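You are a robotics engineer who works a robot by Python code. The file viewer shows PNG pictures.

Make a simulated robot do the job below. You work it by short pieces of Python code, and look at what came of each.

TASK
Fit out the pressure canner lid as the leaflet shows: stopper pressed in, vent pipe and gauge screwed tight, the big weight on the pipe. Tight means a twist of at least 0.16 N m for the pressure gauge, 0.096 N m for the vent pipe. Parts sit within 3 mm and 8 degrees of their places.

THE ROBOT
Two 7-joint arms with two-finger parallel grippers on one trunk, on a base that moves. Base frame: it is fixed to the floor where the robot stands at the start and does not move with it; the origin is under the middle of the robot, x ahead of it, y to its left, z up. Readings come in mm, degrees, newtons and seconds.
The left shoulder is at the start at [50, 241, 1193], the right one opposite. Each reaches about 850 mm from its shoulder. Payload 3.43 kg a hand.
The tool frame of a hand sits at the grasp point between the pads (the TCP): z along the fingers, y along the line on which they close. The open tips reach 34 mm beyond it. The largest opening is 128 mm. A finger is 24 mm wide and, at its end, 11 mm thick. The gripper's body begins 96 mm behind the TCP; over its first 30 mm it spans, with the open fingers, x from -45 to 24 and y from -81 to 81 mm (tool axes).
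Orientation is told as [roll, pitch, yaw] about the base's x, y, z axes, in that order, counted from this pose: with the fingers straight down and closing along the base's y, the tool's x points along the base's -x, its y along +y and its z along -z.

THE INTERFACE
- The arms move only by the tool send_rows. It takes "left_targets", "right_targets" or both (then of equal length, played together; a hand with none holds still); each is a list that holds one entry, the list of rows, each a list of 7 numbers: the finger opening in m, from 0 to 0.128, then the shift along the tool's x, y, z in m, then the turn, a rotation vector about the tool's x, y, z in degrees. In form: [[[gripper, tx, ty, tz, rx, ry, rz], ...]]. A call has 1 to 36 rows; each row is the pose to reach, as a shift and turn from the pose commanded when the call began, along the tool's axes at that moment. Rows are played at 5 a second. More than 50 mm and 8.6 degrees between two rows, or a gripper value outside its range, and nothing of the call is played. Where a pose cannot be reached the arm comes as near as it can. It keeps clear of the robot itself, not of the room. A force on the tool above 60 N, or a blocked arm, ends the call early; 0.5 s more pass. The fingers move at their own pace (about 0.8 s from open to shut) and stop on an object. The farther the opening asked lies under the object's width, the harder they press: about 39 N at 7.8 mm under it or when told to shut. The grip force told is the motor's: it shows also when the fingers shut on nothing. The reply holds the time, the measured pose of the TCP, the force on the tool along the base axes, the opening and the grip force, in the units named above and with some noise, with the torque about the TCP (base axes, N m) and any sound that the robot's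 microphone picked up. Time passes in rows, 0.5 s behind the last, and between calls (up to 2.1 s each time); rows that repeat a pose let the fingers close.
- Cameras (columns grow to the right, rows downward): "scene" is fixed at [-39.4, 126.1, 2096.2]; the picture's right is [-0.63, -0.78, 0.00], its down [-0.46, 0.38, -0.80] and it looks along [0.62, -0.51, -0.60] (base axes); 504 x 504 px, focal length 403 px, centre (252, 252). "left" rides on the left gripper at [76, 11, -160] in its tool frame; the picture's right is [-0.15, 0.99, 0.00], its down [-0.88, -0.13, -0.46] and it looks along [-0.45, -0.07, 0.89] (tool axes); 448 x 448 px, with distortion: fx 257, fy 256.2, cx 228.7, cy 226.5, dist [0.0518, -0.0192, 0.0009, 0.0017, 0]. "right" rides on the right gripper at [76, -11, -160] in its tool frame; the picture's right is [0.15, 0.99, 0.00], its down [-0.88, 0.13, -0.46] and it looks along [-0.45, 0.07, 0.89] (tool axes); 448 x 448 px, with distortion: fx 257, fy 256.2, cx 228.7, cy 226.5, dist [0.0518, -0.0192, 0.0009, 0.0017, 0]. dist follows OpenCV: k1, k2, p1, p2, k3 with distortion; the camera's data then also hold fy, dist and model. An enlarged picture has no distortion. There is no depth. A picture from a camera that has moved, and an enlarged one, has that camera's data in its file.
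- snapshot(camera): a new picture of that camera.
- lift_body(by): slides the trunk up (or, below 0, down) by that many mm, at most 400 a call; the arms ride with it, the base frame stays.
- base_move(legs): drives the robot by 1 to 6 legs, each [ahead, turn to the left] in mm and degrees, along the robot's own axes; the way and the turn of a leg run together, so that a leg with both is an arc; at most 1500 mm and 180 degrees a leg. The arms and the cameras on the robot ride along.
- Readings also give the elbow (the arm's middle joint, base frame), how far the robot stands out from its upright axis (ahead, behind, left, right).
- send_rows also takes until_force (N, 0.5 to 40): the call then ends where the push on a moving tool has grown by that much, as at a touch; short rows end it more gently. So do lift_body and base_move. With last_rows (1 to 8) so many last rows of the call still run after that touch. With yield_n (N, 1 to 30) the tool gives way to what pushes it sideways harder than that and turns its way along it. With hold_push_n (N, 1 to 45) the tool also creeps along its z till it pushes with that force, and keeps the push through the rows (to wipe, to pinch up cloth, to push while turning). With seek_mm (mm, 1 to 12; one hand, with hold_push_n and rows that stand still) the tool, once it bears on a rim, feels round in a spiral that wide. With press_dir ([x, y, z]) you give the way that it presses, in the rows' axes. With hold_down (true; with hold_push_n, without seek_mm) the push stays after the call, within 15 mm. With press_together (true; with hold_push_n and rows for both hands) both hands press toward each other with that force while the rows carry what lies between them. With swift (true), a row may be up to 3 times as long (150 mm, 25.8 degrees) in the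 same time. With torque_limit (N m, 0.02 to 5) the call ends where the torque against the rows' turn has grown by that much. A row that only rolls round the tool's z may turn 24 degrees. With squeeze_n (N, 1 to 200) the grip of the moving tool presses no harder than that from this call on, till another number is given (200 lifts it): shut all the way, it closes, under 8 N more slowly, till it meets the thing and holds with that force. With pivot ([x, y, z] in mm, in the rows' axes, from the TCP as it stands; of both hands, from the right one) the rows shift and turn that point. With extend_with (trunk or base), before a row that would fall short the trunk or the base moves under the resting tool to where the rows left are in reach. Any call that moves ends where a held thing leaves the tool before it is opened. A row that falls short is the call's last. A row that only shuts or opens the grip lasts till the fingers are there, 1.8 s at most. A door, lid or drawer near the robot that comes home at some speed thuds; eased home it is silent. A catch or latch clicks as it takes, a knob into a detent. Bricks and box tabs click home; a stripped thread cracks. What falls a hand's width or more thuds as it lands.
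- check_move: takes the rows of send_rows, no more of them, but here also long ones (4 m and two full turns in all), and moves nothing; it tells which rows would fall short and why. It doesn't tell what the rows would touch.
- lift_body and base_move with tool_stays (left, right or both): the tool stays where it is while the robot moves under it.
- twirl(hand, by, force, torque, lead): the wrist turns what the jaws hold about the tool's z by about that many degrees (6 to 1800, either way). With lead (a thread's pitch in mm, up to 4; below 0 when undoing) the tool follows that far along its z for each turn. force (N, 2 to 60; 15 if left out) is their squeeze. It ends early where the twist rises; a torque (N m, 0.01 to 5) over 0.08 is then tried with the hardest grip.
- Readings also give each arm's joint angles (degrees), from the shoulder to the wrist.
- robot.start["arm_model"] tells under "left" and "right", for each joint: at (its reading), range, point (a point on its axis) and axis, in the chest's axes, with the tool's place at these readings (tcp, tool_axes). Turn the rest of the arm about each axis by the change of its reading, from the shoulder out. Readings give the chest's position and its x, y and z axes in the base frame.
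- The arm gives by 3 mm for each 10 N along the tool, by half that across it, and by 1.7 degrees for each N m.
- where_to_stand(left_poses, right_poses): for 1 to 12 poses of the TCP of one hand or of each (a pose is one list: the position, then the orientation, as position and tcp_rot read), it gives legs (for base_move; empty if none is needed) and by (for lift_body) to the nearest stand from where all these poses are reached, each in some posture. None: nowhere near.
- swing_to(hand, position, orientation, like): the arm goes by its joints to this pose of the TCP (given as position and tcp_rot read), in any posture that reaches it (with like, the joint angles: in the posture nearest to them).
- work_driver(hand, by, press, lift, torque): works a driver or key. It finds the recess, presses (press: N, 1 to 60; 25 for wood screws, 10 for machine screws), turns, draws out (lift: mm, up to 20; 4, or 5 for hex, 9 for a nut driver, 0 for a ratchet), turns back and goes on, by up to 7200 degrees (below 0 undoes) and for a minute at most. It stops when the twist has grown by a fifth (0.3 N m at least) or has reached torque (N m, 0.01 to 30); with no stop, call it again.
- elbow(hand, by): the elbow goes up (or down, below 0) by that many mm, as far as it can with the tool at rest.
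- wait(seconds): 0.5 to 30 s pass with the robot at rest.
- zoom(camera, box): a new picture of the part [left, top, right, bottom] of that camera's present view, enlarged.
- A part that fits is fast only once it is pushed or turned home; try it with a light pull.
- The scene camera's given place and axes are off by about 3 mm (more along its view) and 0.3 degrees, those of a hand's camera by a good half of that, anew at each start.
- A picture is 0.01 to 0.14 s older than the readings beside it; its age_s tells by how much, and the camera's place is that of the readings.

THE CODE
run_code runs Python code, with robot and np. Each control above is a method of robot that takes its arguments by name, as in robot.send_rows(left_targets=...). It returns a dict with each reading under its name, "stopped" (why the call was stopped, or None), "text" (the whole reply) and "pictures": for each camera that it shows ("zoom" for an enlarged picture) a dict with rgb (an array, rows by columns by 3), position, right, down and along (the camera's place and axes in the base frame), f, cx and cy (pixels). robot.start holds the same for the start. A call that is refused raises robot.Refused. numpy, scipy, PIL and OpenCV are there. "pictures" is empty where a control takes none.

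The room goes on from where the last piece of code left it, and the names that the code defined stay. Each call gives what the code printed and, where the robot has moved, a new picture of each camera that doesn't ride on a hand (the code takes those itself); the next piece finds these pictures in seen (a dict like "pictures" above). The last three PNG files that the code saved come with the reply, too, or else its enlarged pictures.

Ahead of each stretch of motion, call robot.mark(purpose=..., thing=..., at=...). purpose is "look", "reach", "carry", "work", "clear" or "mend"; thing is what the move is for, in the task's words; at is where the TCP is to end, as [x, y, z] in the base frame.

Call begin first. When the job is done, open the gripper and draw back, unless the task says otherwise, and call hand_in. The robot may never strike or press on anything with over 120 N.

Request:
begin()

```text
The code runs in /workdir/runs/start0.
time_s: 0.0
left_position: [363.9, 78.5, 1220.2]
left_tcp_rot: [-0.1, 0.0, -0.1]
left_force: [0.0, -0.5, 0.2]
left_torque: [-0.02, 0.02, 0.0]
left_finger_gap: 128.0
left_grip_force: 0.0
left_joint angles: [116.7, 23.3, -73.1, 95.3, -60.7, 112.9, -98.1]
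left_elbow: [312.9, 348.1, 1331.6]
right_position: [363.9, -348.5, 1151.4]
right_tcp_rot: [0.1, 0.0, 0.0]
right_force: [-0.6, 0.5, 0.3]
right_torque: [-0.04, 0.0, -0.01]
right_finger_gap: 128.0
right_grip_force: 0.0
right_joint angles: [-11.2, 123.7, 28.9, 109.6, -53.9, 91.7, -147.9]
right_elbow: [104.0, -494.4, 1367.5]
trunk travel left (down, up): [-365.0, 36.0]
robot x, y, heading: [-2.8, 2.2, -0.0]
stands out: [411.0, 280.0, 411.0, 568.0]
chest position: [-0.2, 0.4, 1194.1]
chest axes: [[1.0, 0.0, 0.0], [0.0, 1.0, 0.0], [0.0, 0.0, 1.0]]
at 0 s; pictures: scene
```

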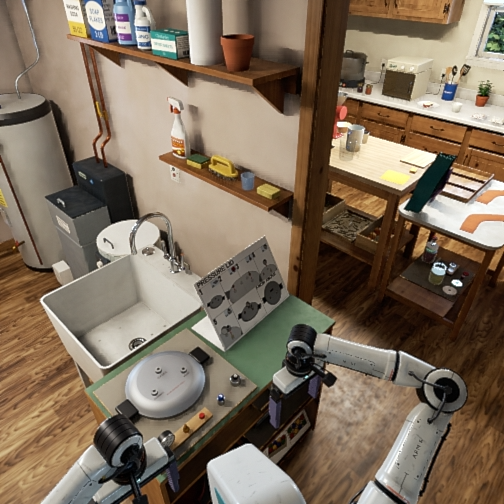

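```python
from PIL import Image
import cv2
print(robot.start.keys())
print(robot.start['arm_model'])
def sv(p,name,scale=1):
    im=Image.fromarray(np.asarray(p['rgb']).astype('uint8'))
    if scale!=1: im=im.resize((int(im.width*scale),int(im.height*scale)),Image.LANCZOS)
    im.save(name)
z1=robot.zoom(camera='scene',box=[185,230,305,350]);sv(z1['pictures']['zoom'],'a.png',2)
z2=robot.zoom(camera='scene',box=[100,320,260,480]);sv(z2['pictures']['zoom'],'b.png',2)
print({k:v for k,v in z2['pictures']['zoom'].items() if k!='rgb'}, z2['pictures']['zoom']['rgb'].shape)
```

```text
dict_keys(['stopped', 'text', 'time_s', 'left_position', 'left_tcp_rot', 'left_force', 'left_torque', 'left_finger_gap', 'left_grip_force', 'left_joint angles', 'left_elbow', 'right_position', 'right_tcp_rot', 'right_force', 'right_torque', 'right_finger_gap', 'right_grip_force', 'right_joint angles', 'right_elbow', 'trunk travel left (down, up)', 'robot x, y, heading', 'stands out', 'chest position', 'chest axes', 'pictures', 'arm_model'])
{'left': {'at': [116.66, 23.26, -73.07, 95.33, -60.72, 112.93, -98.09], 'range': [[-66.0, 170.0], [-23.0, 147.0], [-147.0, 147.0], [2.0, 144.0], [-164.0, 164.0], [-115.0, 115.0], [-172.0, 172.0]], 'point': [[50.0, 176.8, 0.0], [50.0, 241.2, 0.0], [126.4, 277.9, 38.3], [308.7, 346.0, 136.4], [337.8, 264.7, 182.8], [364.3, 78.7, 262.3], [364.3, 78.7, 207.3]], 'axis': [[0.0, -1.0, 0.0], [-0.4488, 0.0, 0.8937], [-0.821, -0.3949, -0.4123], [0.5321, -0.2676, -0.8033], [-0.1298, 0.9118, -0.3896], [0.99, 0.1409, 0.0], [0.0, 0.0001, 1.0]], 'slides': [False, False, False, False, False, False, False], 'tcp': [364.3, 78.7, 26.3], 'tool_axes': [[-1.0, -0.0002, 0.0], [-0.0002, 1.0, -0.0001], [0.0, -0.0001, -1.0]]}, 'right': {'at': [-11.19, 123.72, 28.93, 109.55, -53.91, 91.7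, -147.9], 'range': [[-66.0, 170.0], [-23.0, 147.0], [-147.0, 147.0], [2.0, 144.0], [-164.0, 164.0], [-115.0, 115.0], [-172.0, 172.0]], 'point': [[50.0, -176.7, 0.0], [50.0, -241.1, 0.0], [60.0, -318.5, 50.6], [102.1, -493.6, 173.3], [191.7, -456.5, 187.9], [364.4, -348.1, 194.0], [364.4, -348.1, 139.0]], 'axis': [[0.0, -1.0, 0.0], [-0.981, 0.0, 0.194], [0.1077, -0.8318, 0.5445], [-0.3333, 0.4858, 0.808], [0.8466, 0.5314, 0.0297], [-0.5317, 0.8469, 0.0005], [-0.0002, 0.0005, -1.0]], 'slides': [False, False, False, False, False, False, False], 'tcp': [364.3, -348.0, -42.0], 'tool_axes': [[-1.0, -0.0003, 0.0002], [-0.0003, 1.0, 0.0005], [-0.0002, 0.0005, -1.0]]}}
{'position': array([ -39.4,  126.1, 2096.2]), 'right': array([-0.6306, -0.7761,  0.    ]), 'down': array([-0.4631,  0.3763, -0.8025]), 'along': array([ 0.6228, -0.5061, -0.5966]), 'f': 1268.3, 'cx': 478.8, 'cy': -214.2, 'age_s': 0.091} (504, 504, 3)
at 0 s; pictures: a.png, b.png
```

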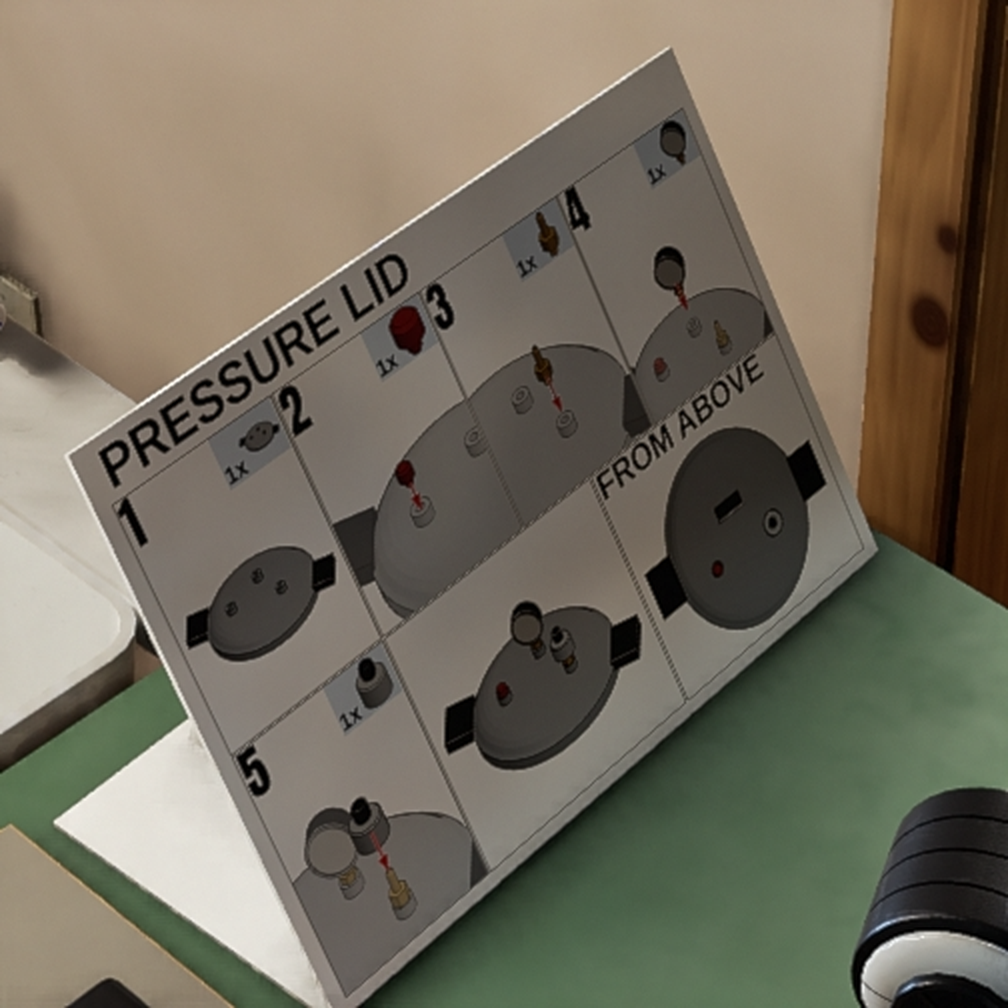

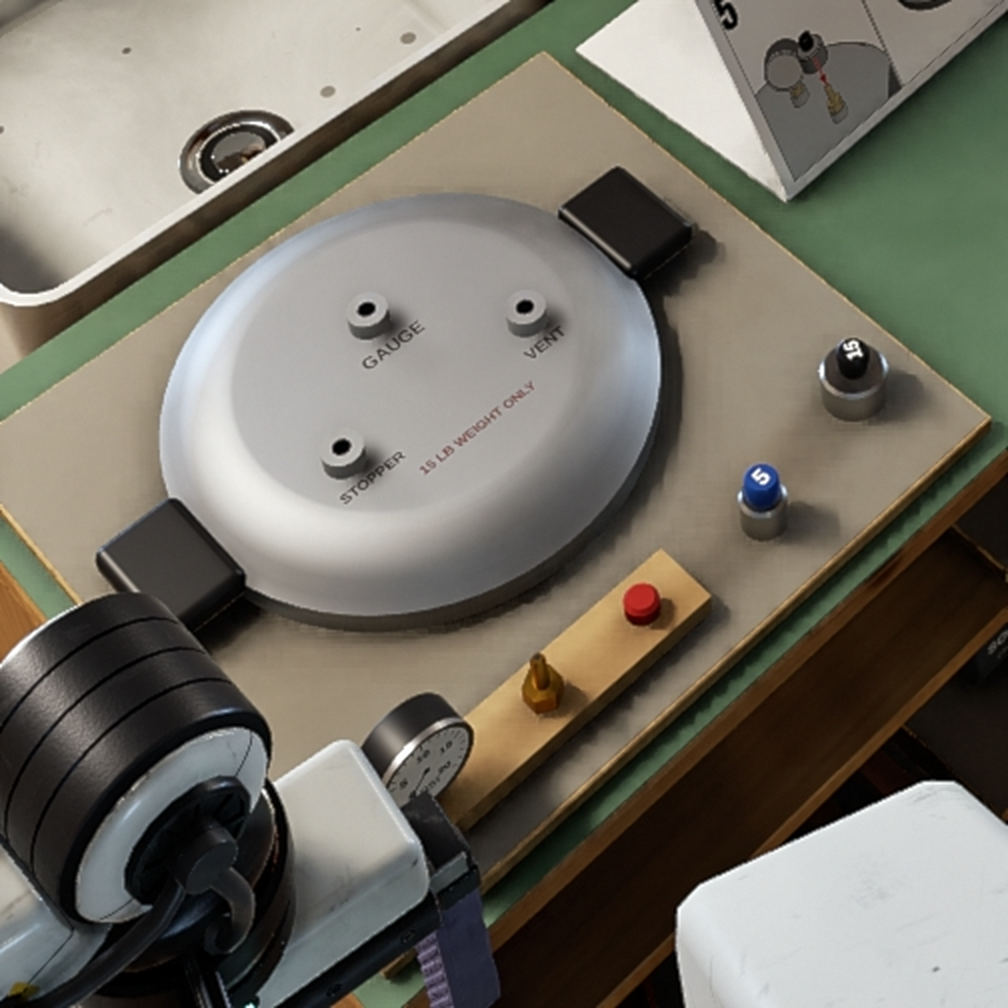

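```python
l0=robot.snapshot(camera='left')['pictures']['left'];sv(l0,'a.png',2)
r0=robot.snapshot(camera='right')['pictures']['right'];sv(r0,'b.png',2)
print({k:v for k,v in l0.items() if k!='rgb'})
z1=robot.zoom(camera='scene',box=[228,258,298,328]);sv(z1['pictures']['zoom'],'c.png',2)
```

```text
{'position': array([ 288.2,   90.9, 1379.3]), 'right': array([1.459e-01, 9.892e-01, 2.000e-04]), 'down': array([ 0.8797, -0.1299,  0.4574]), 'along': array([ 0.4526, -0.0665, -0.8892]), 'f': 257.0, 'cx': 228.7, 'cy': 226.5, 'fy': 256.2, 'dist': array([ 0.0518, -0.0192,  0.0009,  0.0017,  0.    ]), 'model': 'radial', 'age_s': 0.046}
at 0 s; pictures: a.png, b.png, c.png
```

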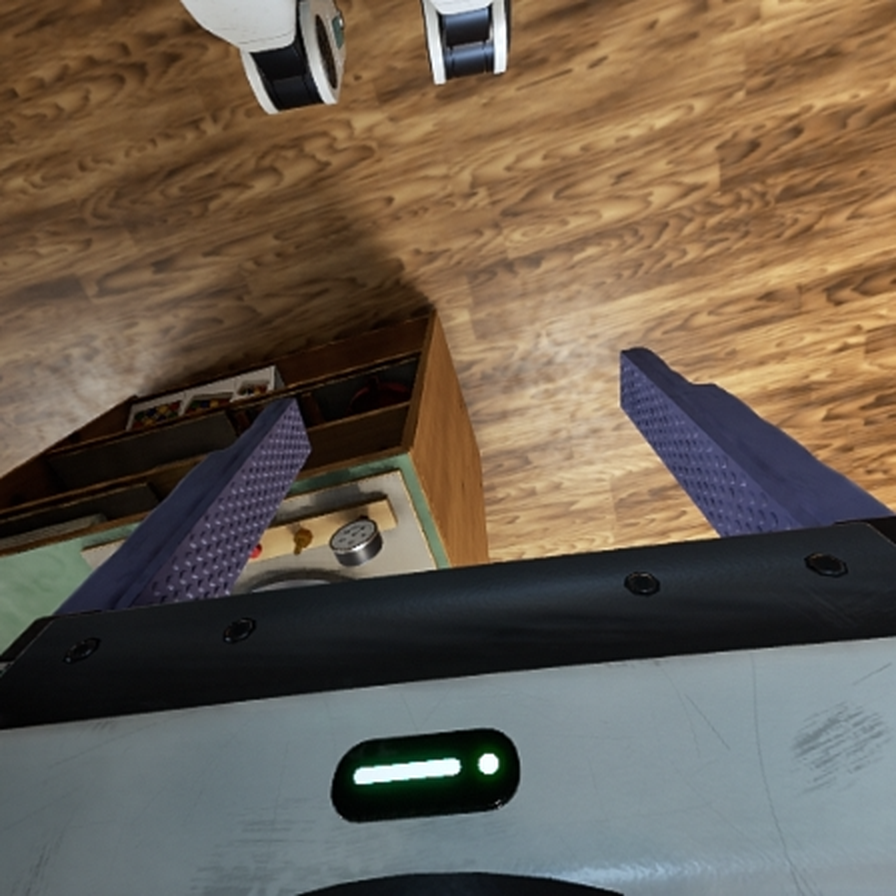

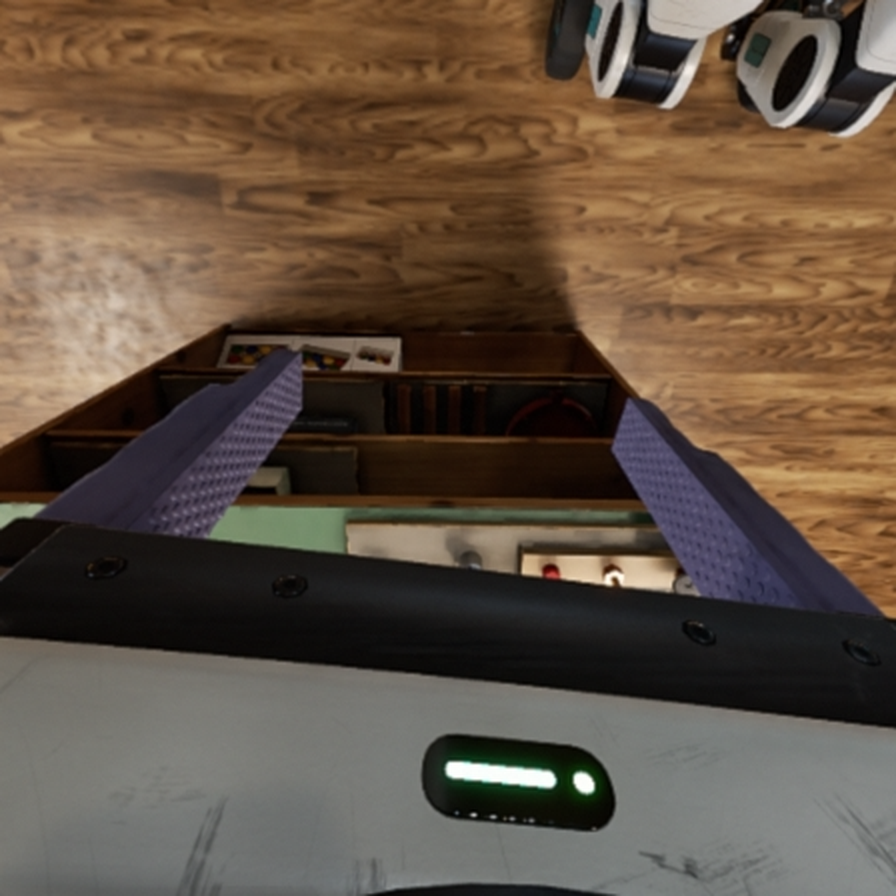

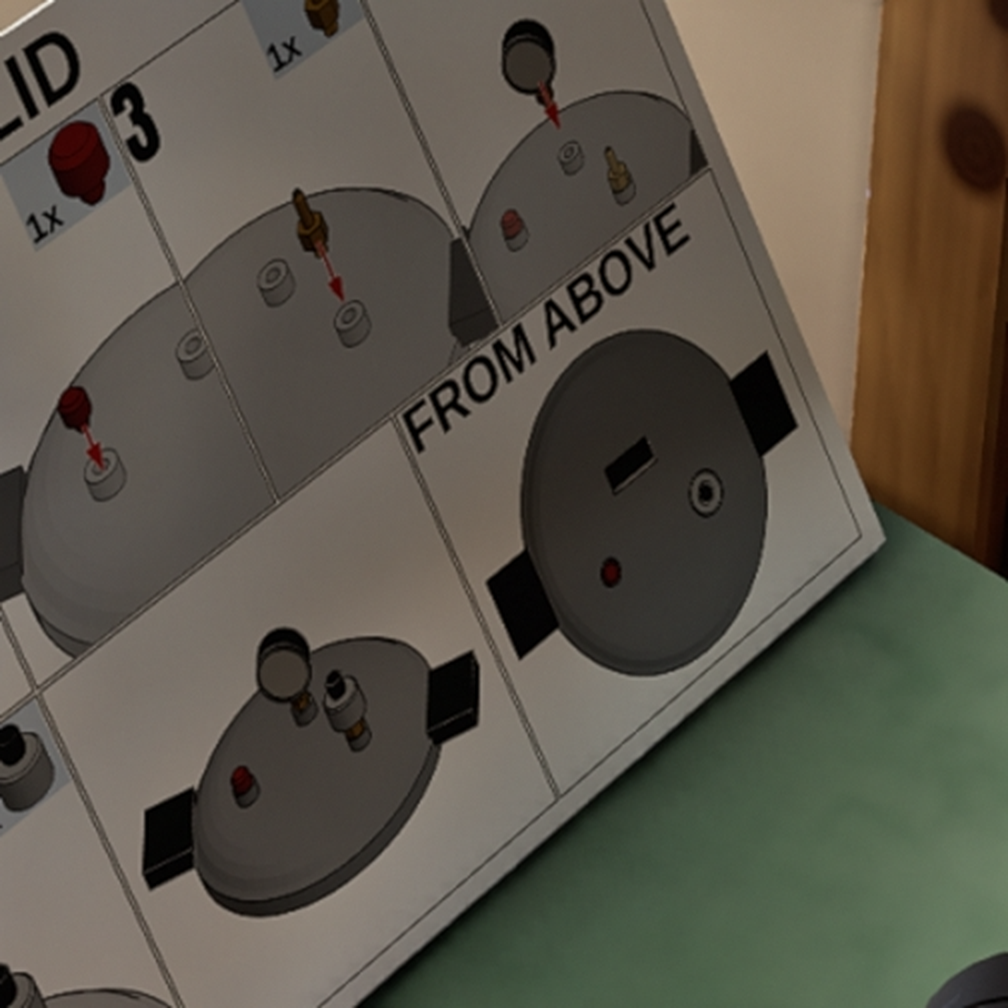

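```python
def zm(cam,box,name=None,scale=2):
    p=robot.zoom(camera=cam,box=list(map(float,box)))['pictures']['zoom']
    if name: sv(p,name,scale)
    return p
def ray(p,u,v):
    if 'dist' in p and p['dist'] is not None:
        K=np.array([[p['f'],0,p['cx']],[0,p.get('fy',p['f']),p['cy']],[0,0,1]])
        x,y=cv2.undistortPoints(np.array([[[u,v]]],float),K,np.array(p['dist']))[0,0]
    else:
        x=(u-p['cx'])/p['f'];y=(v-p['cy'])/p.get('fy',p['f'])
    d=np.array(p['along'])+x*np.array(p['right'])+y*np.array(p['down'])
    return np.array(p['position'],float),d/np.linalg.norm(d)
def atz(p,u,v,z):
    o,d=ray(p,u,v);return o+d*(z-o[2])/d[2]
def tri(*rs):
    A=np.zeros((3,3));b=np.zeros(3)
    for o,d in rs:
        M=np.eye(3)-np.outer(d,d);A+=M;b+=M@o
    X=np.linalg.solve(A,b)
    return X,[float(np.linalg.norm(np.cross(X-o,d))) for o,d in rs]
def proj(p,X):
    d=np.array(X,float)-p['position']
    c=np.stack([d@p['right'],d@p['down'],d@p['along']],-1)
    if 'dist' in p and p['dist'] is not None:
        K=np.array([[p['f'],0,p['cx']],[0,p.get('fy',p['f']),p['cy']],[0,0,1]])
        return cv2.projectPoints(c.reshape(-1,3),np.zeros(3),np.zeros(3),K,np.array(p['dist']))[0].reshape(c.shape[:-1]+(2,))
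    return np.stack([p['cx']+p['f']*c[...,0]/c[...,2],p['cy']+p.get('fy',p['f'])*c[...,1]/c[...,2]],-1)
np.set_printoptions(precision=2,suppress=True)
zl=zm('left',[120,225,205,310],'a.png')
zr=zm('right',[265,250,355,340],'b.png')
zs=zm('scene',[145,390,225,470],'c.png')
for z in (zl,zr,zs): print({k:v for k,v in z.items() if k!='rgb'},z['rgb'].shape)
```

```text
{'position': array([ 288.2,   90.9, 1379.3]), 'right': array([0.15, 0.99, 0.  ]), 'down': array([ 0.88, -0.13,  0.46]), 'along': array([ 0.45, -0.07, -0.89]), 'f': 1358.5, 'cx': 571.7, 'cy': 8.0, 'age_s': 0.046} (448, 448, 3)
{'position': array([ 289. , -358.8, 1310.4]), 'right': array([-0.15,  0.99,  0.  ]), 'down': array([0.88, 0.13, 0.46]), 'along': array([ 0.45,  0.07, -0.89]), 'f': 1289.0, 'cx': -178.3, 'cy': -116.7, 'age_s': 0.028} (448, 448, 3)
{'position': array([ -39.4,  126.1, 2096.2]), 'right': array([-0.63, -0.78,  0.  ]), 'down': array([-0.46,  0.38, -0.8 ]), 'along': array([ 0.62, -0.51, -0.6 ]), 'f': 2536.5, 'cx': 674.1, 'cy': -869.4, 'age_s': 0.091} (504, 504, 3)
at 0 s; pictures: a.png, b.png, c.png
```

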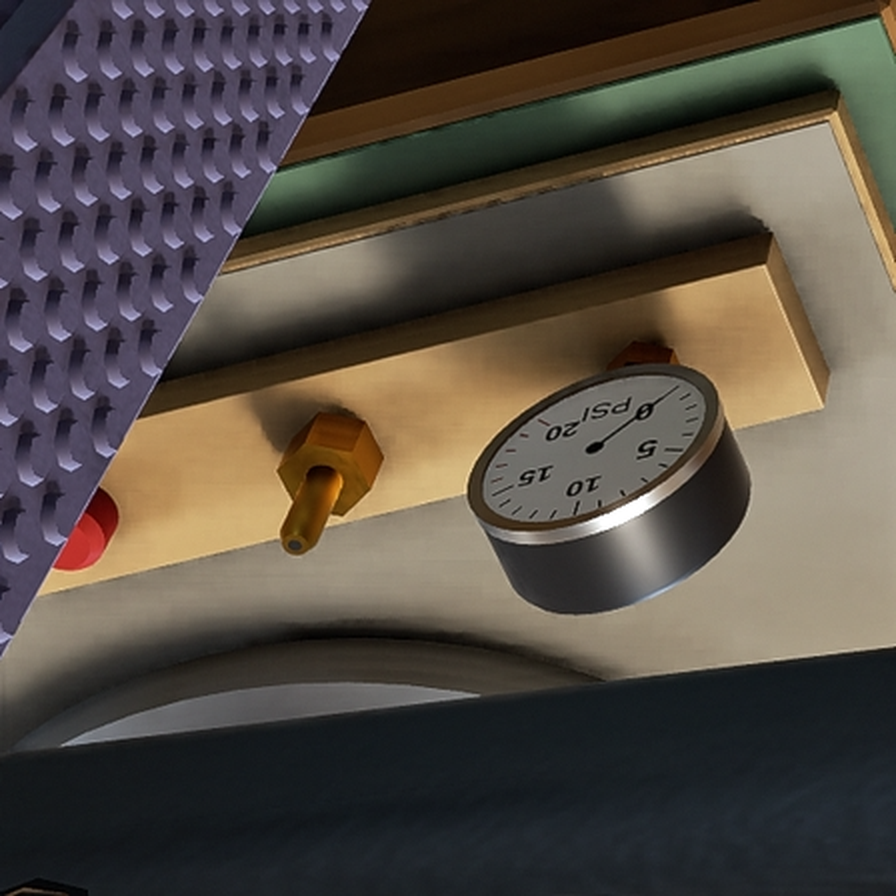

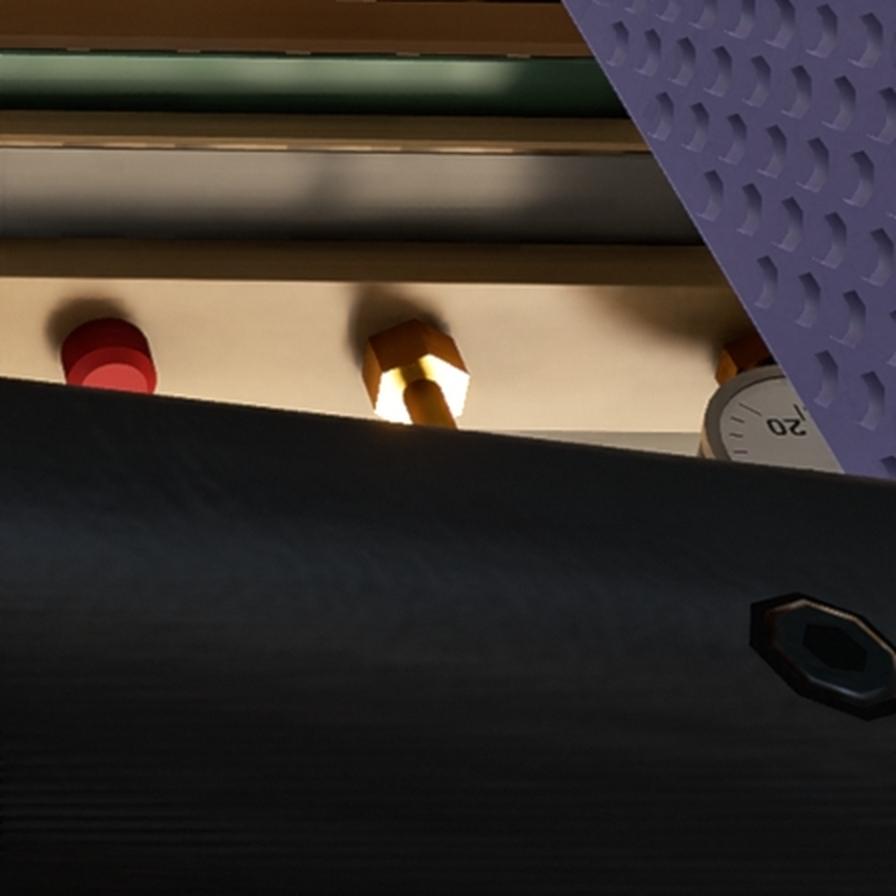

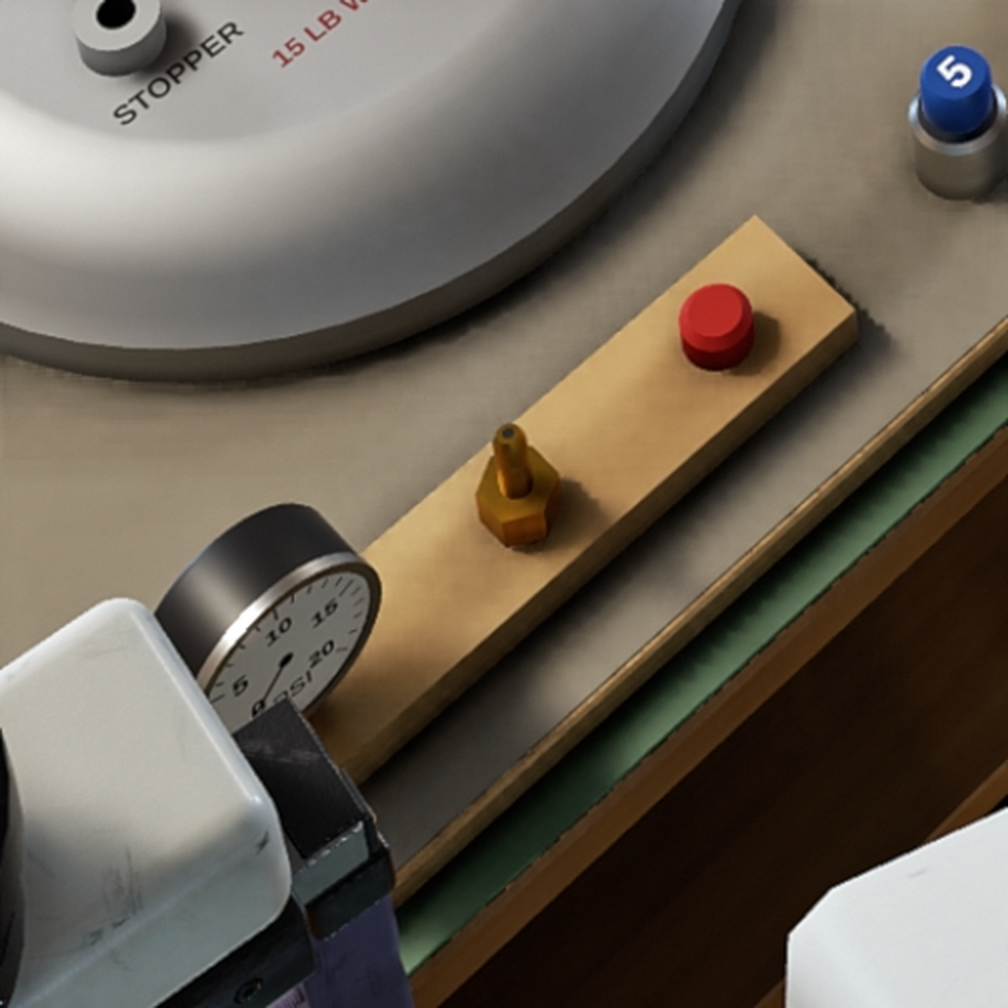

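```python
R=lambda p,u,v,s=2: ray(p,u/s-0.0,v/s-0.0)
print('stopper top',tri(R(zr,113,381),R(zs,716,310),R(zl,70,545)))
print('stopper top',tri(R(zr,113,381),R(zs,716,310)))
print('vent tip',tri(R(zl,295,545),R(zs,508,432)))
print('vent hex top',tri(R(zl,322,479),R(zs,515,486),R(zr,422,393)))
print('gauge centre',tri(R(zl,595,447),R(zs,286,660)))
zb=zm('scene',[140,350,200,410],'a.png')
zw=zm('scene',[205,360,260,415],'b.png')
zlf=zm('scene',[195,275,270,350],'c.png')
```

```text
stopper top (array([ 635.41, -208.34,  886.61]), [2.5036872165883657, 3.616423087244577, 2.536140191536864])
stopper top (array([ 630.92, -209.54,  892.14]), [2.155850489571115, 2.1558504895714323])
vent tip (array([ 634.46, -149.39,  899.64]), [0.37755502345160546, 0.37755502345156816])
vent hex top (array([ 625.07, -143.99,  889.83]), [0.9332369077163409, 1.7046969307554454, 1.1002372982048316])
gauge centre (array([615.27, -76.06, 904.2 ]), [0.2871712649522164, 0.2871712649522281])
at 0 s; pictures: a.png, b.png, c.png
```

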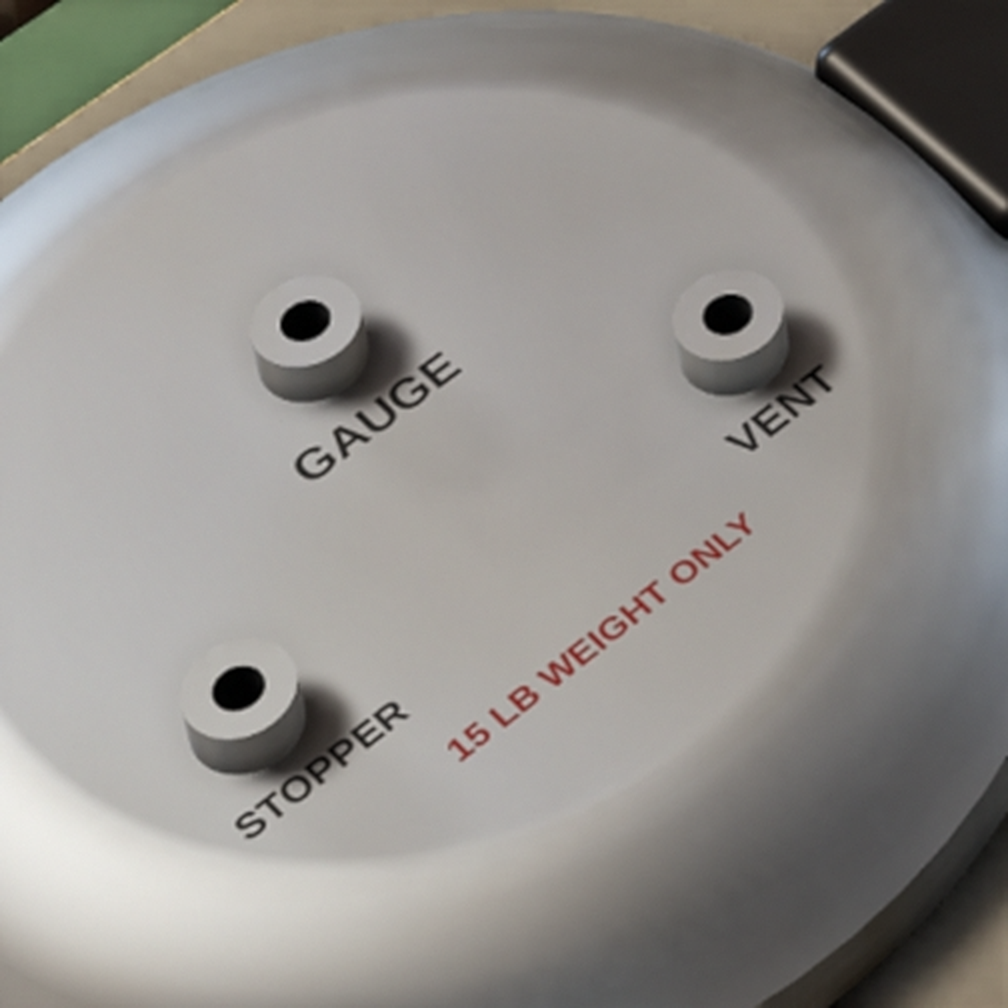

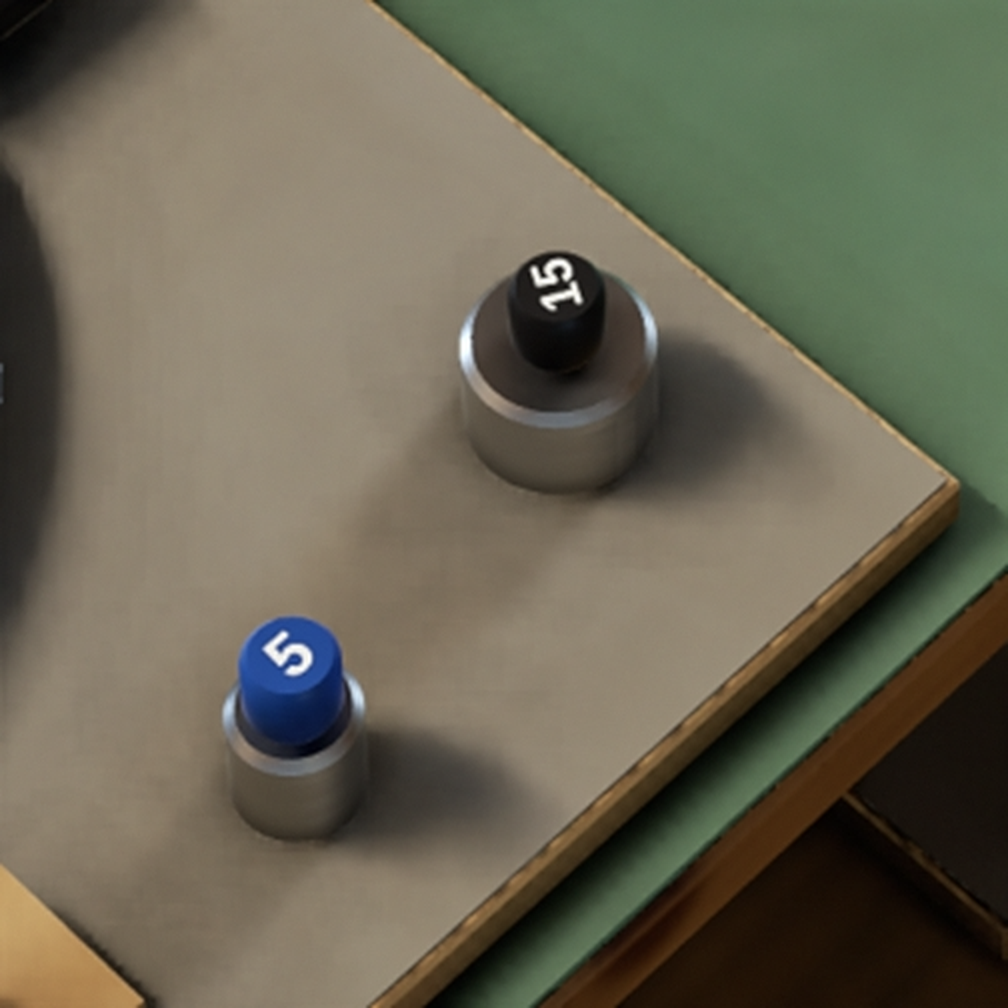

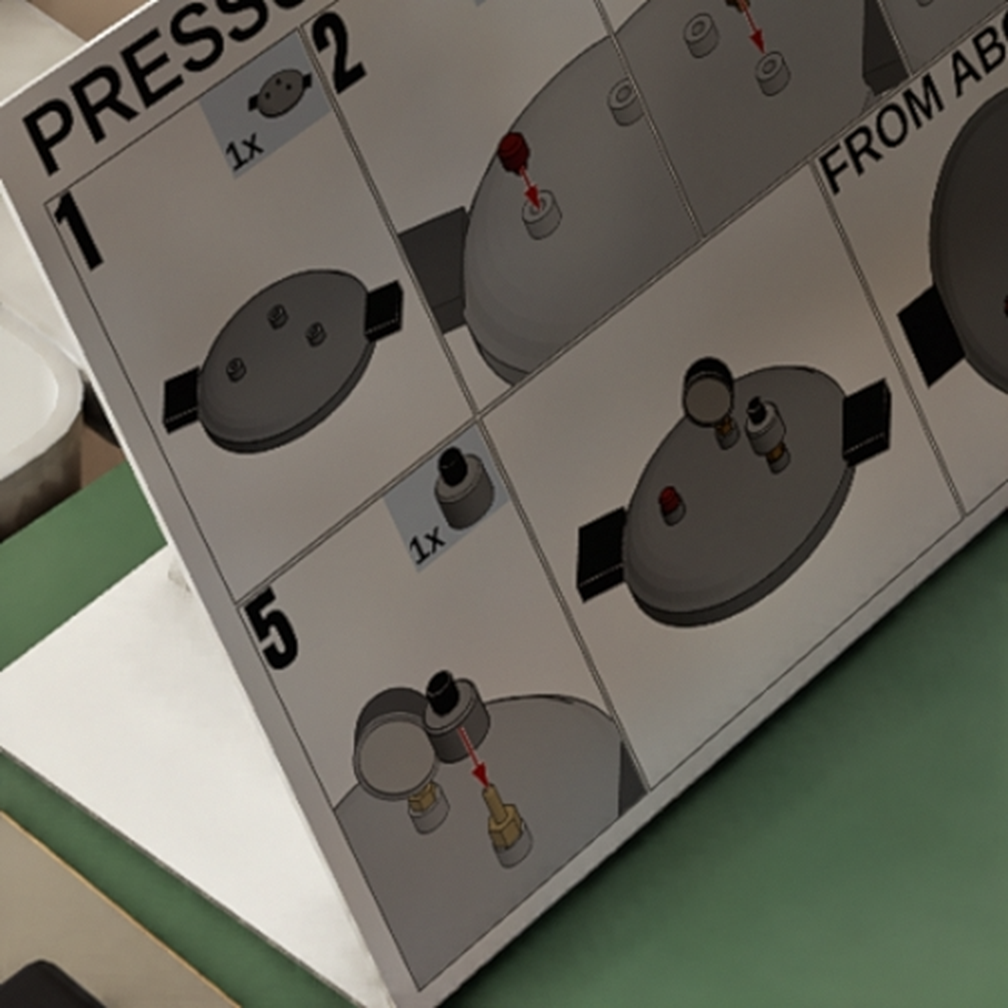

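```python
zr2=zm('right',[165,230,275,340],'a.png')
print('rack corner',tri(R(r0,523,553),R(zs,855,310)))
for z in (850,860,870):
    print(z,'board corner',atz(zw,950/2,478/2,z),atz(r0,347/2,521/2,z),atz(zl,831/2,123/2,z))
for z in (900,910,920):
    print(z,[atz(zb,u/2,v/2,z) for u,v in [(238,688),(727,314),(305,320)]])
print('w15',atz(zw,556/2,284/2,895),'w5',atz(zw,290/2,652/2,895))
```

```text
rack corner (array([ 615.43, -241.29,  879.64]), [1.8322500493145621, 1.8322500493145584])
850 board corner [ 625.65 -436.66  850.  ] [ 620.98 -429.06  850.  ] [574.03 -21.71 850.  ]
860 board corner [ 620.31 -432.15  860.  ] [ 613.77 -427.54  860.  ] [568.63 -19.58 860.  ]
870 board corner [ 614.97 -427.63  870.  ] [ 606.56 -426.01  870.  ] [563.23 -17.46 870.  ]
900 [array([ 804.39, -130.85,  900.  ]), array([ 820.72, -255.56,  900.  ]), array([ 876.1 , -184.96,  900.  ])]
910 [array([ 797.34, -128.7 ,  910.  ]), array([ 813.53, -252.37,  910.  ]), array([ 868.45, -182.36,  910.  ])]
920 [array([ 790.29, -126.55,  920.  ]), array([ 806.34, -249.18,  920.  ]), array([ 860.79, -179.76,  920.  ])]
w15 [ 683.03 -384.96  895.  ] w5 [ 649.78 -298.18  895.  ]
at 0 s; pictures: a.png
```

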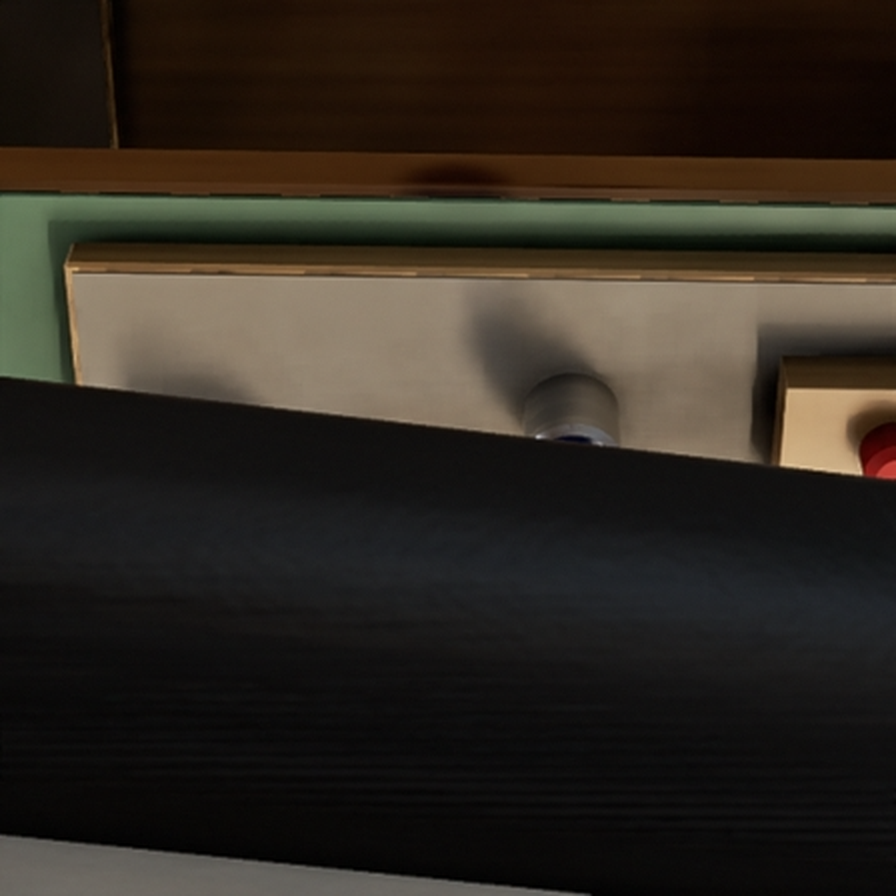

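```python
print('vent hex top LR',tri(R(zl,322,479),R(zr,422,393)))
print('hex corner',tri(R(zl,322,410),R(zr,415,319)))
print('rack corner',tri(R(zr2,785,388),R(zs,855,310)))
print('board corner',tri(R(zr2,66,266),R(zw,958,481)))
P=[[635,-210,890,0,0,0],[630,-146,890,0,0,0],[625,-76,910,0,0,90],[800,-130,930,0,0,0],[815,-253,930,0,0,0],[870,-183,960,0,0,90],[870,-183,1010,0,0,90],[683,-385,890,0,0,0],[815,-253,1000,0,0,0]]
print(robot.where_to_stand(right_poses=P)['text'])
print(robot.where_to_stand(left_poses=P)['text'])
for u,v in [(432,308),(401,450)]:
    print(atz(l0,u/2,v/2,0),atz(l0,u/2,v/2,830))
for u,v in [(226,325),(578,331)]:
    print(atz(r0,u/2,v/2,0))
for u,v in [(10,150),(890,160),(10,192),(890,203)]:
    print(atz(zr2,u/2,v/2,840))
```

```text
vent hex top LR (array([ 625.05, -143.18,  889.09]), [0.4517991868723279, 0.4517991868725125])
hex corner (array([ 615.52, -143.92,  876.4 ]), [0.22792892283061827, 0.22792892283073235])
rack corner (array([ 615.66, -241.28,  880.9 ]), [0.993648995159525, 0.9936489951595283])
board corner (array([ 611.81, -427.11,  871.07]), [1.122437961597626, 1.1224379615976252])
legs: [[225.0, 0.0], [0.0, 30.0]]
by: 0.0
legs: [[0.0, -53.1], [375.0, 0.0], [0.0, 23.1]]
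by: 0.0
[555.39 -15.72   0.  ] [394.61  48.44 830.  ]
[ 955.4  -178.61    0.  ] [553.91 -16.43 830.  ]
[ 678.29 -888.11    0.  ]
[561.99  -7.     0.  ]
[ 598.41 -447.69  840.  ]
[ 567.64 -217.84  840.  ]
[ 611.59 -447.2   840.  ]
[ 580.84 -214.78  840.  ]
at 0 s; pictures: scene
```

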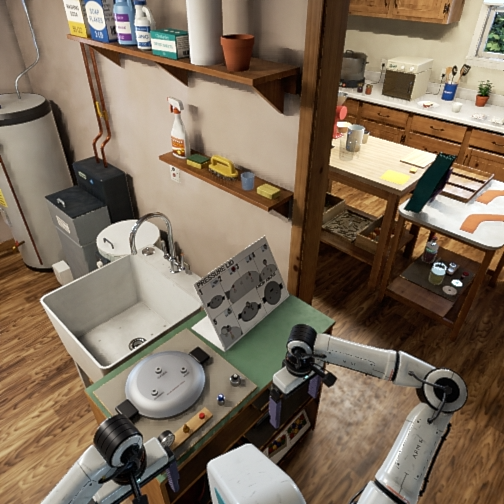

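```python
from scipy.spatial.transform import Rotation as Rot
from scipy.optimize import least_squares
AM=robot.start['arm_model']
def fk(hand,q):
    m=AM[hand];Rm=np.eye(3);t=np.zeros(3);pts=[]
    for i in range(7):
        p=np.array(m['point'][i]);a=np.array(m['axis'][i]);a=a/np.linalg.norm(a)
        pts.append(Rm@p+t)
        Ri=Rot.from_rotvec(a*np.radians(q[i]-m['at'][i])).as_matrix()
        t=t+Rm@(p-Ri@p);Rm=Rm@Ri
    return Rm@np.array(m['tcp'])+t, Rm@np.array(m['tool_axes']).T, np.array(pts)
R0=np.diag([-1.,1,-1])
def rpy2R(r): return Rot.from_euler('xyz',r,degrees=True).as_matrix()@R0
def R2rpy(M): return Rot.from_matrix(M@R0).as_euler('xyz',degrees=True)
def Rz(a): return Rot.from_euler('z',a,degrees=True).as_matrix()
def ik(hand,pos,rpy,base,q0,cz=1194):
    Rb=Rz(base[2]);p=Rb.T@(np.array(pos,float)-[base[0],base[1],cz]);M=Rb.T@rpy2R(rpy)
    rg=np.array(AM[hand]['range']);rg=rg.copy();rg[6]=[-720,720]
    def f(q):
        a,b,_=fk(hand,q)
        return np.r_[a-p,Rot.from_matrix(b@M.T).as_rotvec()*300,(q-q0)*0.01]
    s=least_squares(f,np.clip(q0,rg[:,0]+.1,rg[:,1]-.1),bounds=(rg[:,0],rg[:,1]))
    return s.x,np.linalg.norm(s.fun[:6]),Rb@fk(hand,s.x)[2][3]+[base[0],base[1],cz]
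print('knee R',tri(R(l0,300,108),R(r0,635,103)),'knee L',tri(R(l0,468,78),R(r0,815,130)),'wheel',atz(r0,563/2,78/2,100))
for base in [(196,34,20),(220,15,8),(200,52,30)]:
    print(base);q=np.array(AM['right']['at'])
    for p in [[635,-210,915],[630,-146,915],[625,-76,930],[800,-130,950],[815,-253,950],[870,-183,980],[683,-385,910]]:
        q,e,el=ik('right',p,[0,0,8],base,q);print(p,q.round(0),round(e,1),el.round(0))
```

```text
knee R (array([ 152.03, -129.16,  438.09]), [0.15451915749416, 0.15451915749418663]) knee L (array([151.71, 126.06, 445.08]), [1.4744035360824324, 1.4744035360824306]) wheel [  80.35 -186.85  100.  ]
(196, 34, 20)
[635, -210, 915] [ -24.  103.    8.  126.  -89.   70. -129.] 0.0 [ 473. -442. 1253.]
[630, -146, 915] [ -41.  120.   22.  127.  -84.   59. -117.] 0.0 [ 528. -384. 1304.]
[625, -76, 930] [ -47.  134.   32.  125.  -78.   56. -108.] 0.0 [ 564. -319. 1332.]
[800, -130, 950] [ -59.  134.   39.   85.  -65.   67. -144.] 0.0 [ 586. -310. 1296.]
[815, -253, 950] [ -55.  121.   36.   79.  -68.   71. -160.] 0.0 [ 553. -370. 1276.]
[870, -183, 980] [ -64.  136.   43.   61.  -59.   75. -162.] 0.0 [ 599. -294. 1282.]
[683, -385, 910] [ -13.  125.  -32.  101.  -52.   44. -179.] 0.0 [ 467. -401. 1354.]
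(220, 15, 8)
[635, -210, 915] [ -47.  132.   27.  121.  -78.   53. -126.] 0.0 [ 502. -415. 1326.]
[630, -146, 915] [ -52.  143.   34.  121.  -75.   51. -117.] 0.0 [ 537. -363. 1337.]
[625, -76, 930] [ -63.  147.   53.  117.  -78.   62. -106.] 0.0 [ 568. -337. 1304.]
[800, -130, 950] [ -66.  147.   51.   83.  -65.   67. -142.] 19.4 [ 573. -336. 1292.]
[815, -253, 950] [ -66.  139.   45.   73.  -63.   70. -159.] 0.0 [ 557. -374. 1281.]
[870, -183, 980] [ -66.  147.   49.   67.  -60.   71. -157.] 33.7 [ 573. -337. 1291.]
[683, -385, 910] [ -56.  102.   42.  101.  -86.   74. -160.] 0.0 [ 419. -503. 1226.]
(200, 52, 30)
[635, -210, 915] [ -46.   61.   49.  132. -105.  103. -139.] 0.0 [ 426. -418. 1090.]
[630, -146, 915] [ -44.   76.   39.  135. -101.   93. -122.] 0.0 [ 489. -411. 1140.]
[625, -76, 930] [ -51.   99.   42.  135.  -92.   79. -106.] 0.0 [ 567. -365. 1223.]
[800, -130, 950] [ -55.  107.   45.   96.  -81.   78. -139.] 0.0 [ 591. -338. 1243.]
[815, -253, 950] [ -51.   93.   48.   88.  -88.   87. -158.] 0.0 [ 545. -384. 1202.]
[870, -183, 980] [ -59.  111.   51.   75.  -77.   83. -157.] 0.0 [ 605. -321. 1247.]
[683, -385, 910] [ -66.   58.   71.  103. -102.   94. -175.] 0.0 [ 387. -435. 1128.]
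at 0 s; pictures: none, as the robot has not moved
```

```python
robot.mark(purpose='reach',thing='stopper',at=[685,-105,1151])
r=robot.base_move(legs=[[215,26]]);print(r['text'])
r1=robot.snapshot(camera='right')['pictures']['right'];sv(r1,'a.png',2)
l1=robot.snapshot(camera='left')['pictures']['left'];sv(l1,'b.png',2)
```

```text
time_s: 2.0
left_position: [502.7, 280.1, 1218.6]
left_tcp_rot: [0.0, -0.1, 26.2]
left_force: [0.1, 1.7, -0.7]
left_torque: [0.01, 0.01, -0.02]
left_finger_gap: 128.0
left_grip_force: 0.0
left_joint angles: [116.6, 23.2, -73.1, 95.3, -60.8, 112.9, -98.1]
left_elbow: [336.2, 493.1, 1330.9]
right_position: [691.0, -102.1, 1150.0]
right_tcp_rot: [0.0, -0.1, 26.2]
right_force: [0.4, 0.9, 0.8]
right_torque: [0.01, -0.01, 0.0]
right_finger_gap: 128.0
right_grip_force: 0.0
right_joint angles: [-11.3, 123.7, 28.9, 109.6, -53.9, 91.6, -147.9]
right_elbow: [520.9, -347.6, 1368.1]
trunk travel left (down, up): [-365.0, 36.0]
robot x, y, heading: [209.0, 50.5, 26.2]
stands out: [412.0, 280.0, 411.0, 568.0]
chest position: [210.9, 48.7, 1193.8]
chest axes: [[0.897, 0.4421, -0.0005], [-0.4421, 0.897, -0.0002], [0.0004, 0.0004, 1.0]]
at 2 s; pictures: scene, a.png, b.png
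```

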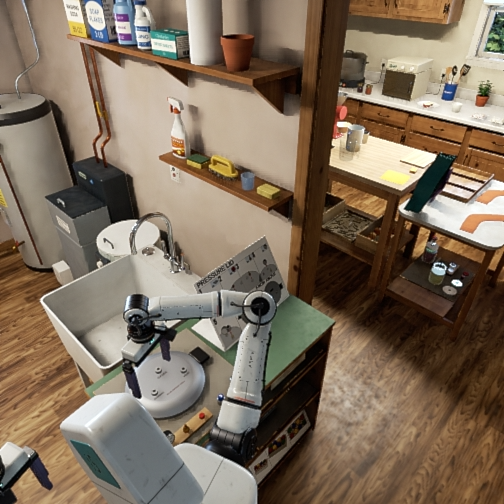

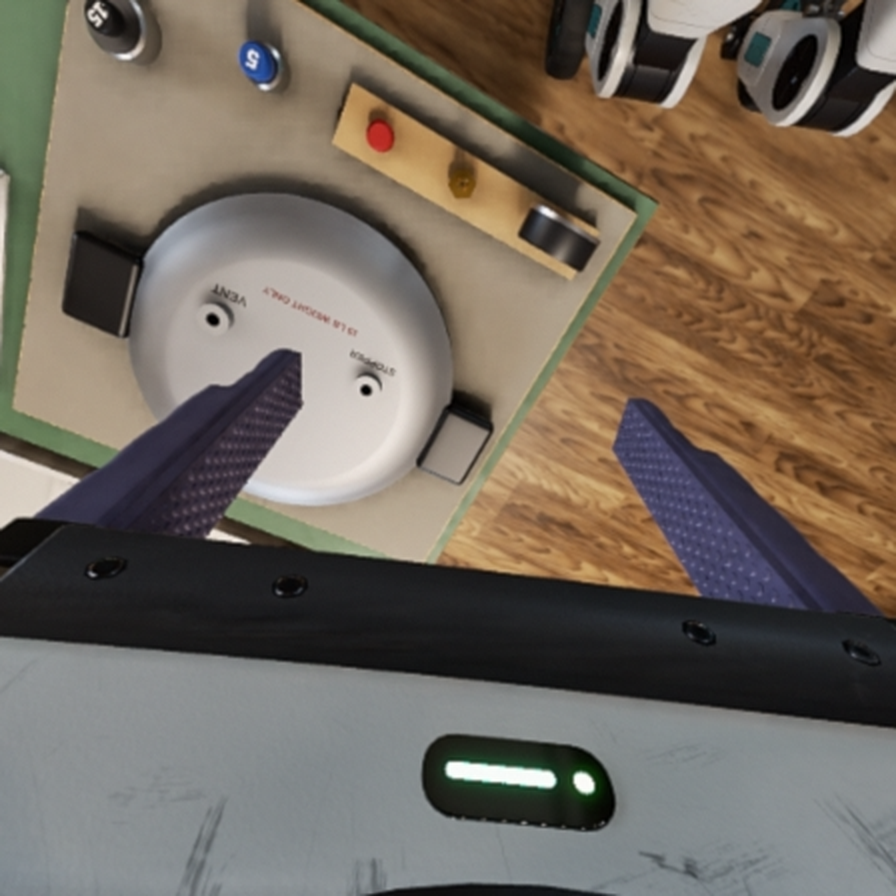

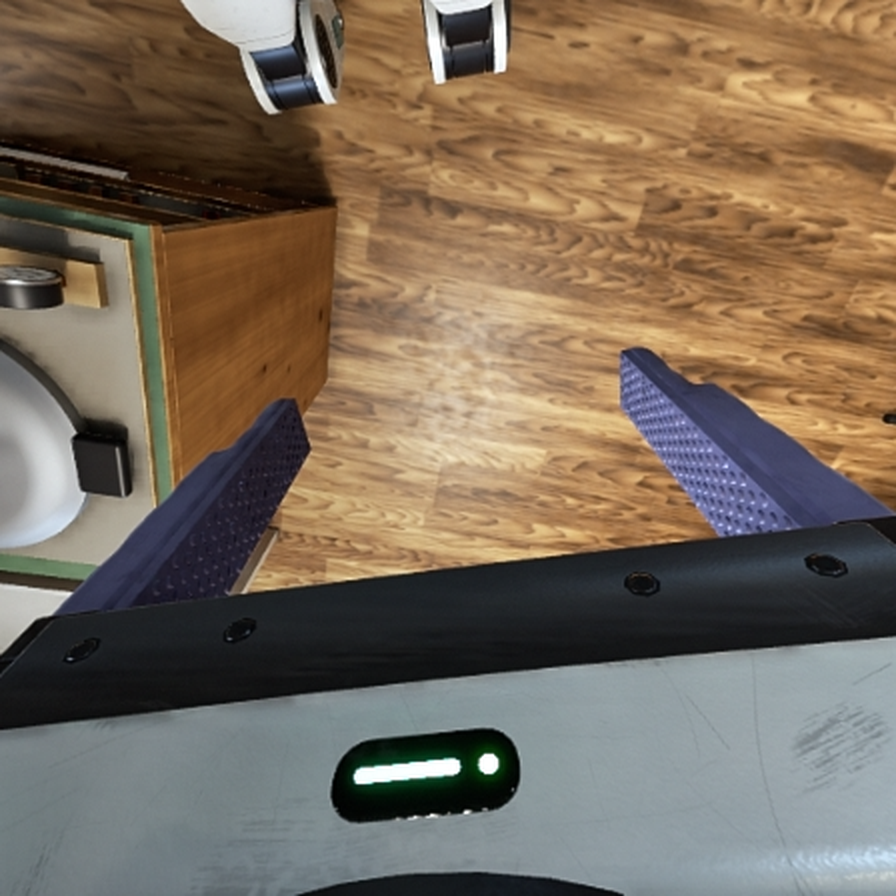

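```python
last=r
A1=zm('right',[160,35,250,125],'a.png')
A2=zm('right',[245,80,325,160],'b.png')
A3=zm('right',[90,125,200,235],'c.png')
A4=zm('right',[20,-5,100,75])
print({k:v for k,v in A1.items() if k!='rgb'})
```

```text
Traceback (most recent call last):
  File "code9", line 6, in <module>
    A4=zm('right',[20,-5,100,75])
  File "code3", line 3, in zm
    p=robot.zoom(camera=cam,box=list(map(float,box)))['pictures']['zoom']
      ~~~~~~~~~~^^^^^^^^^^^^^^^^^^^^^^^^^^^^^^^^^^^^^
Refused: -5.0 is not a number from 0 to 448
at 2 s; pictures: a.png, b.png, c.png
```

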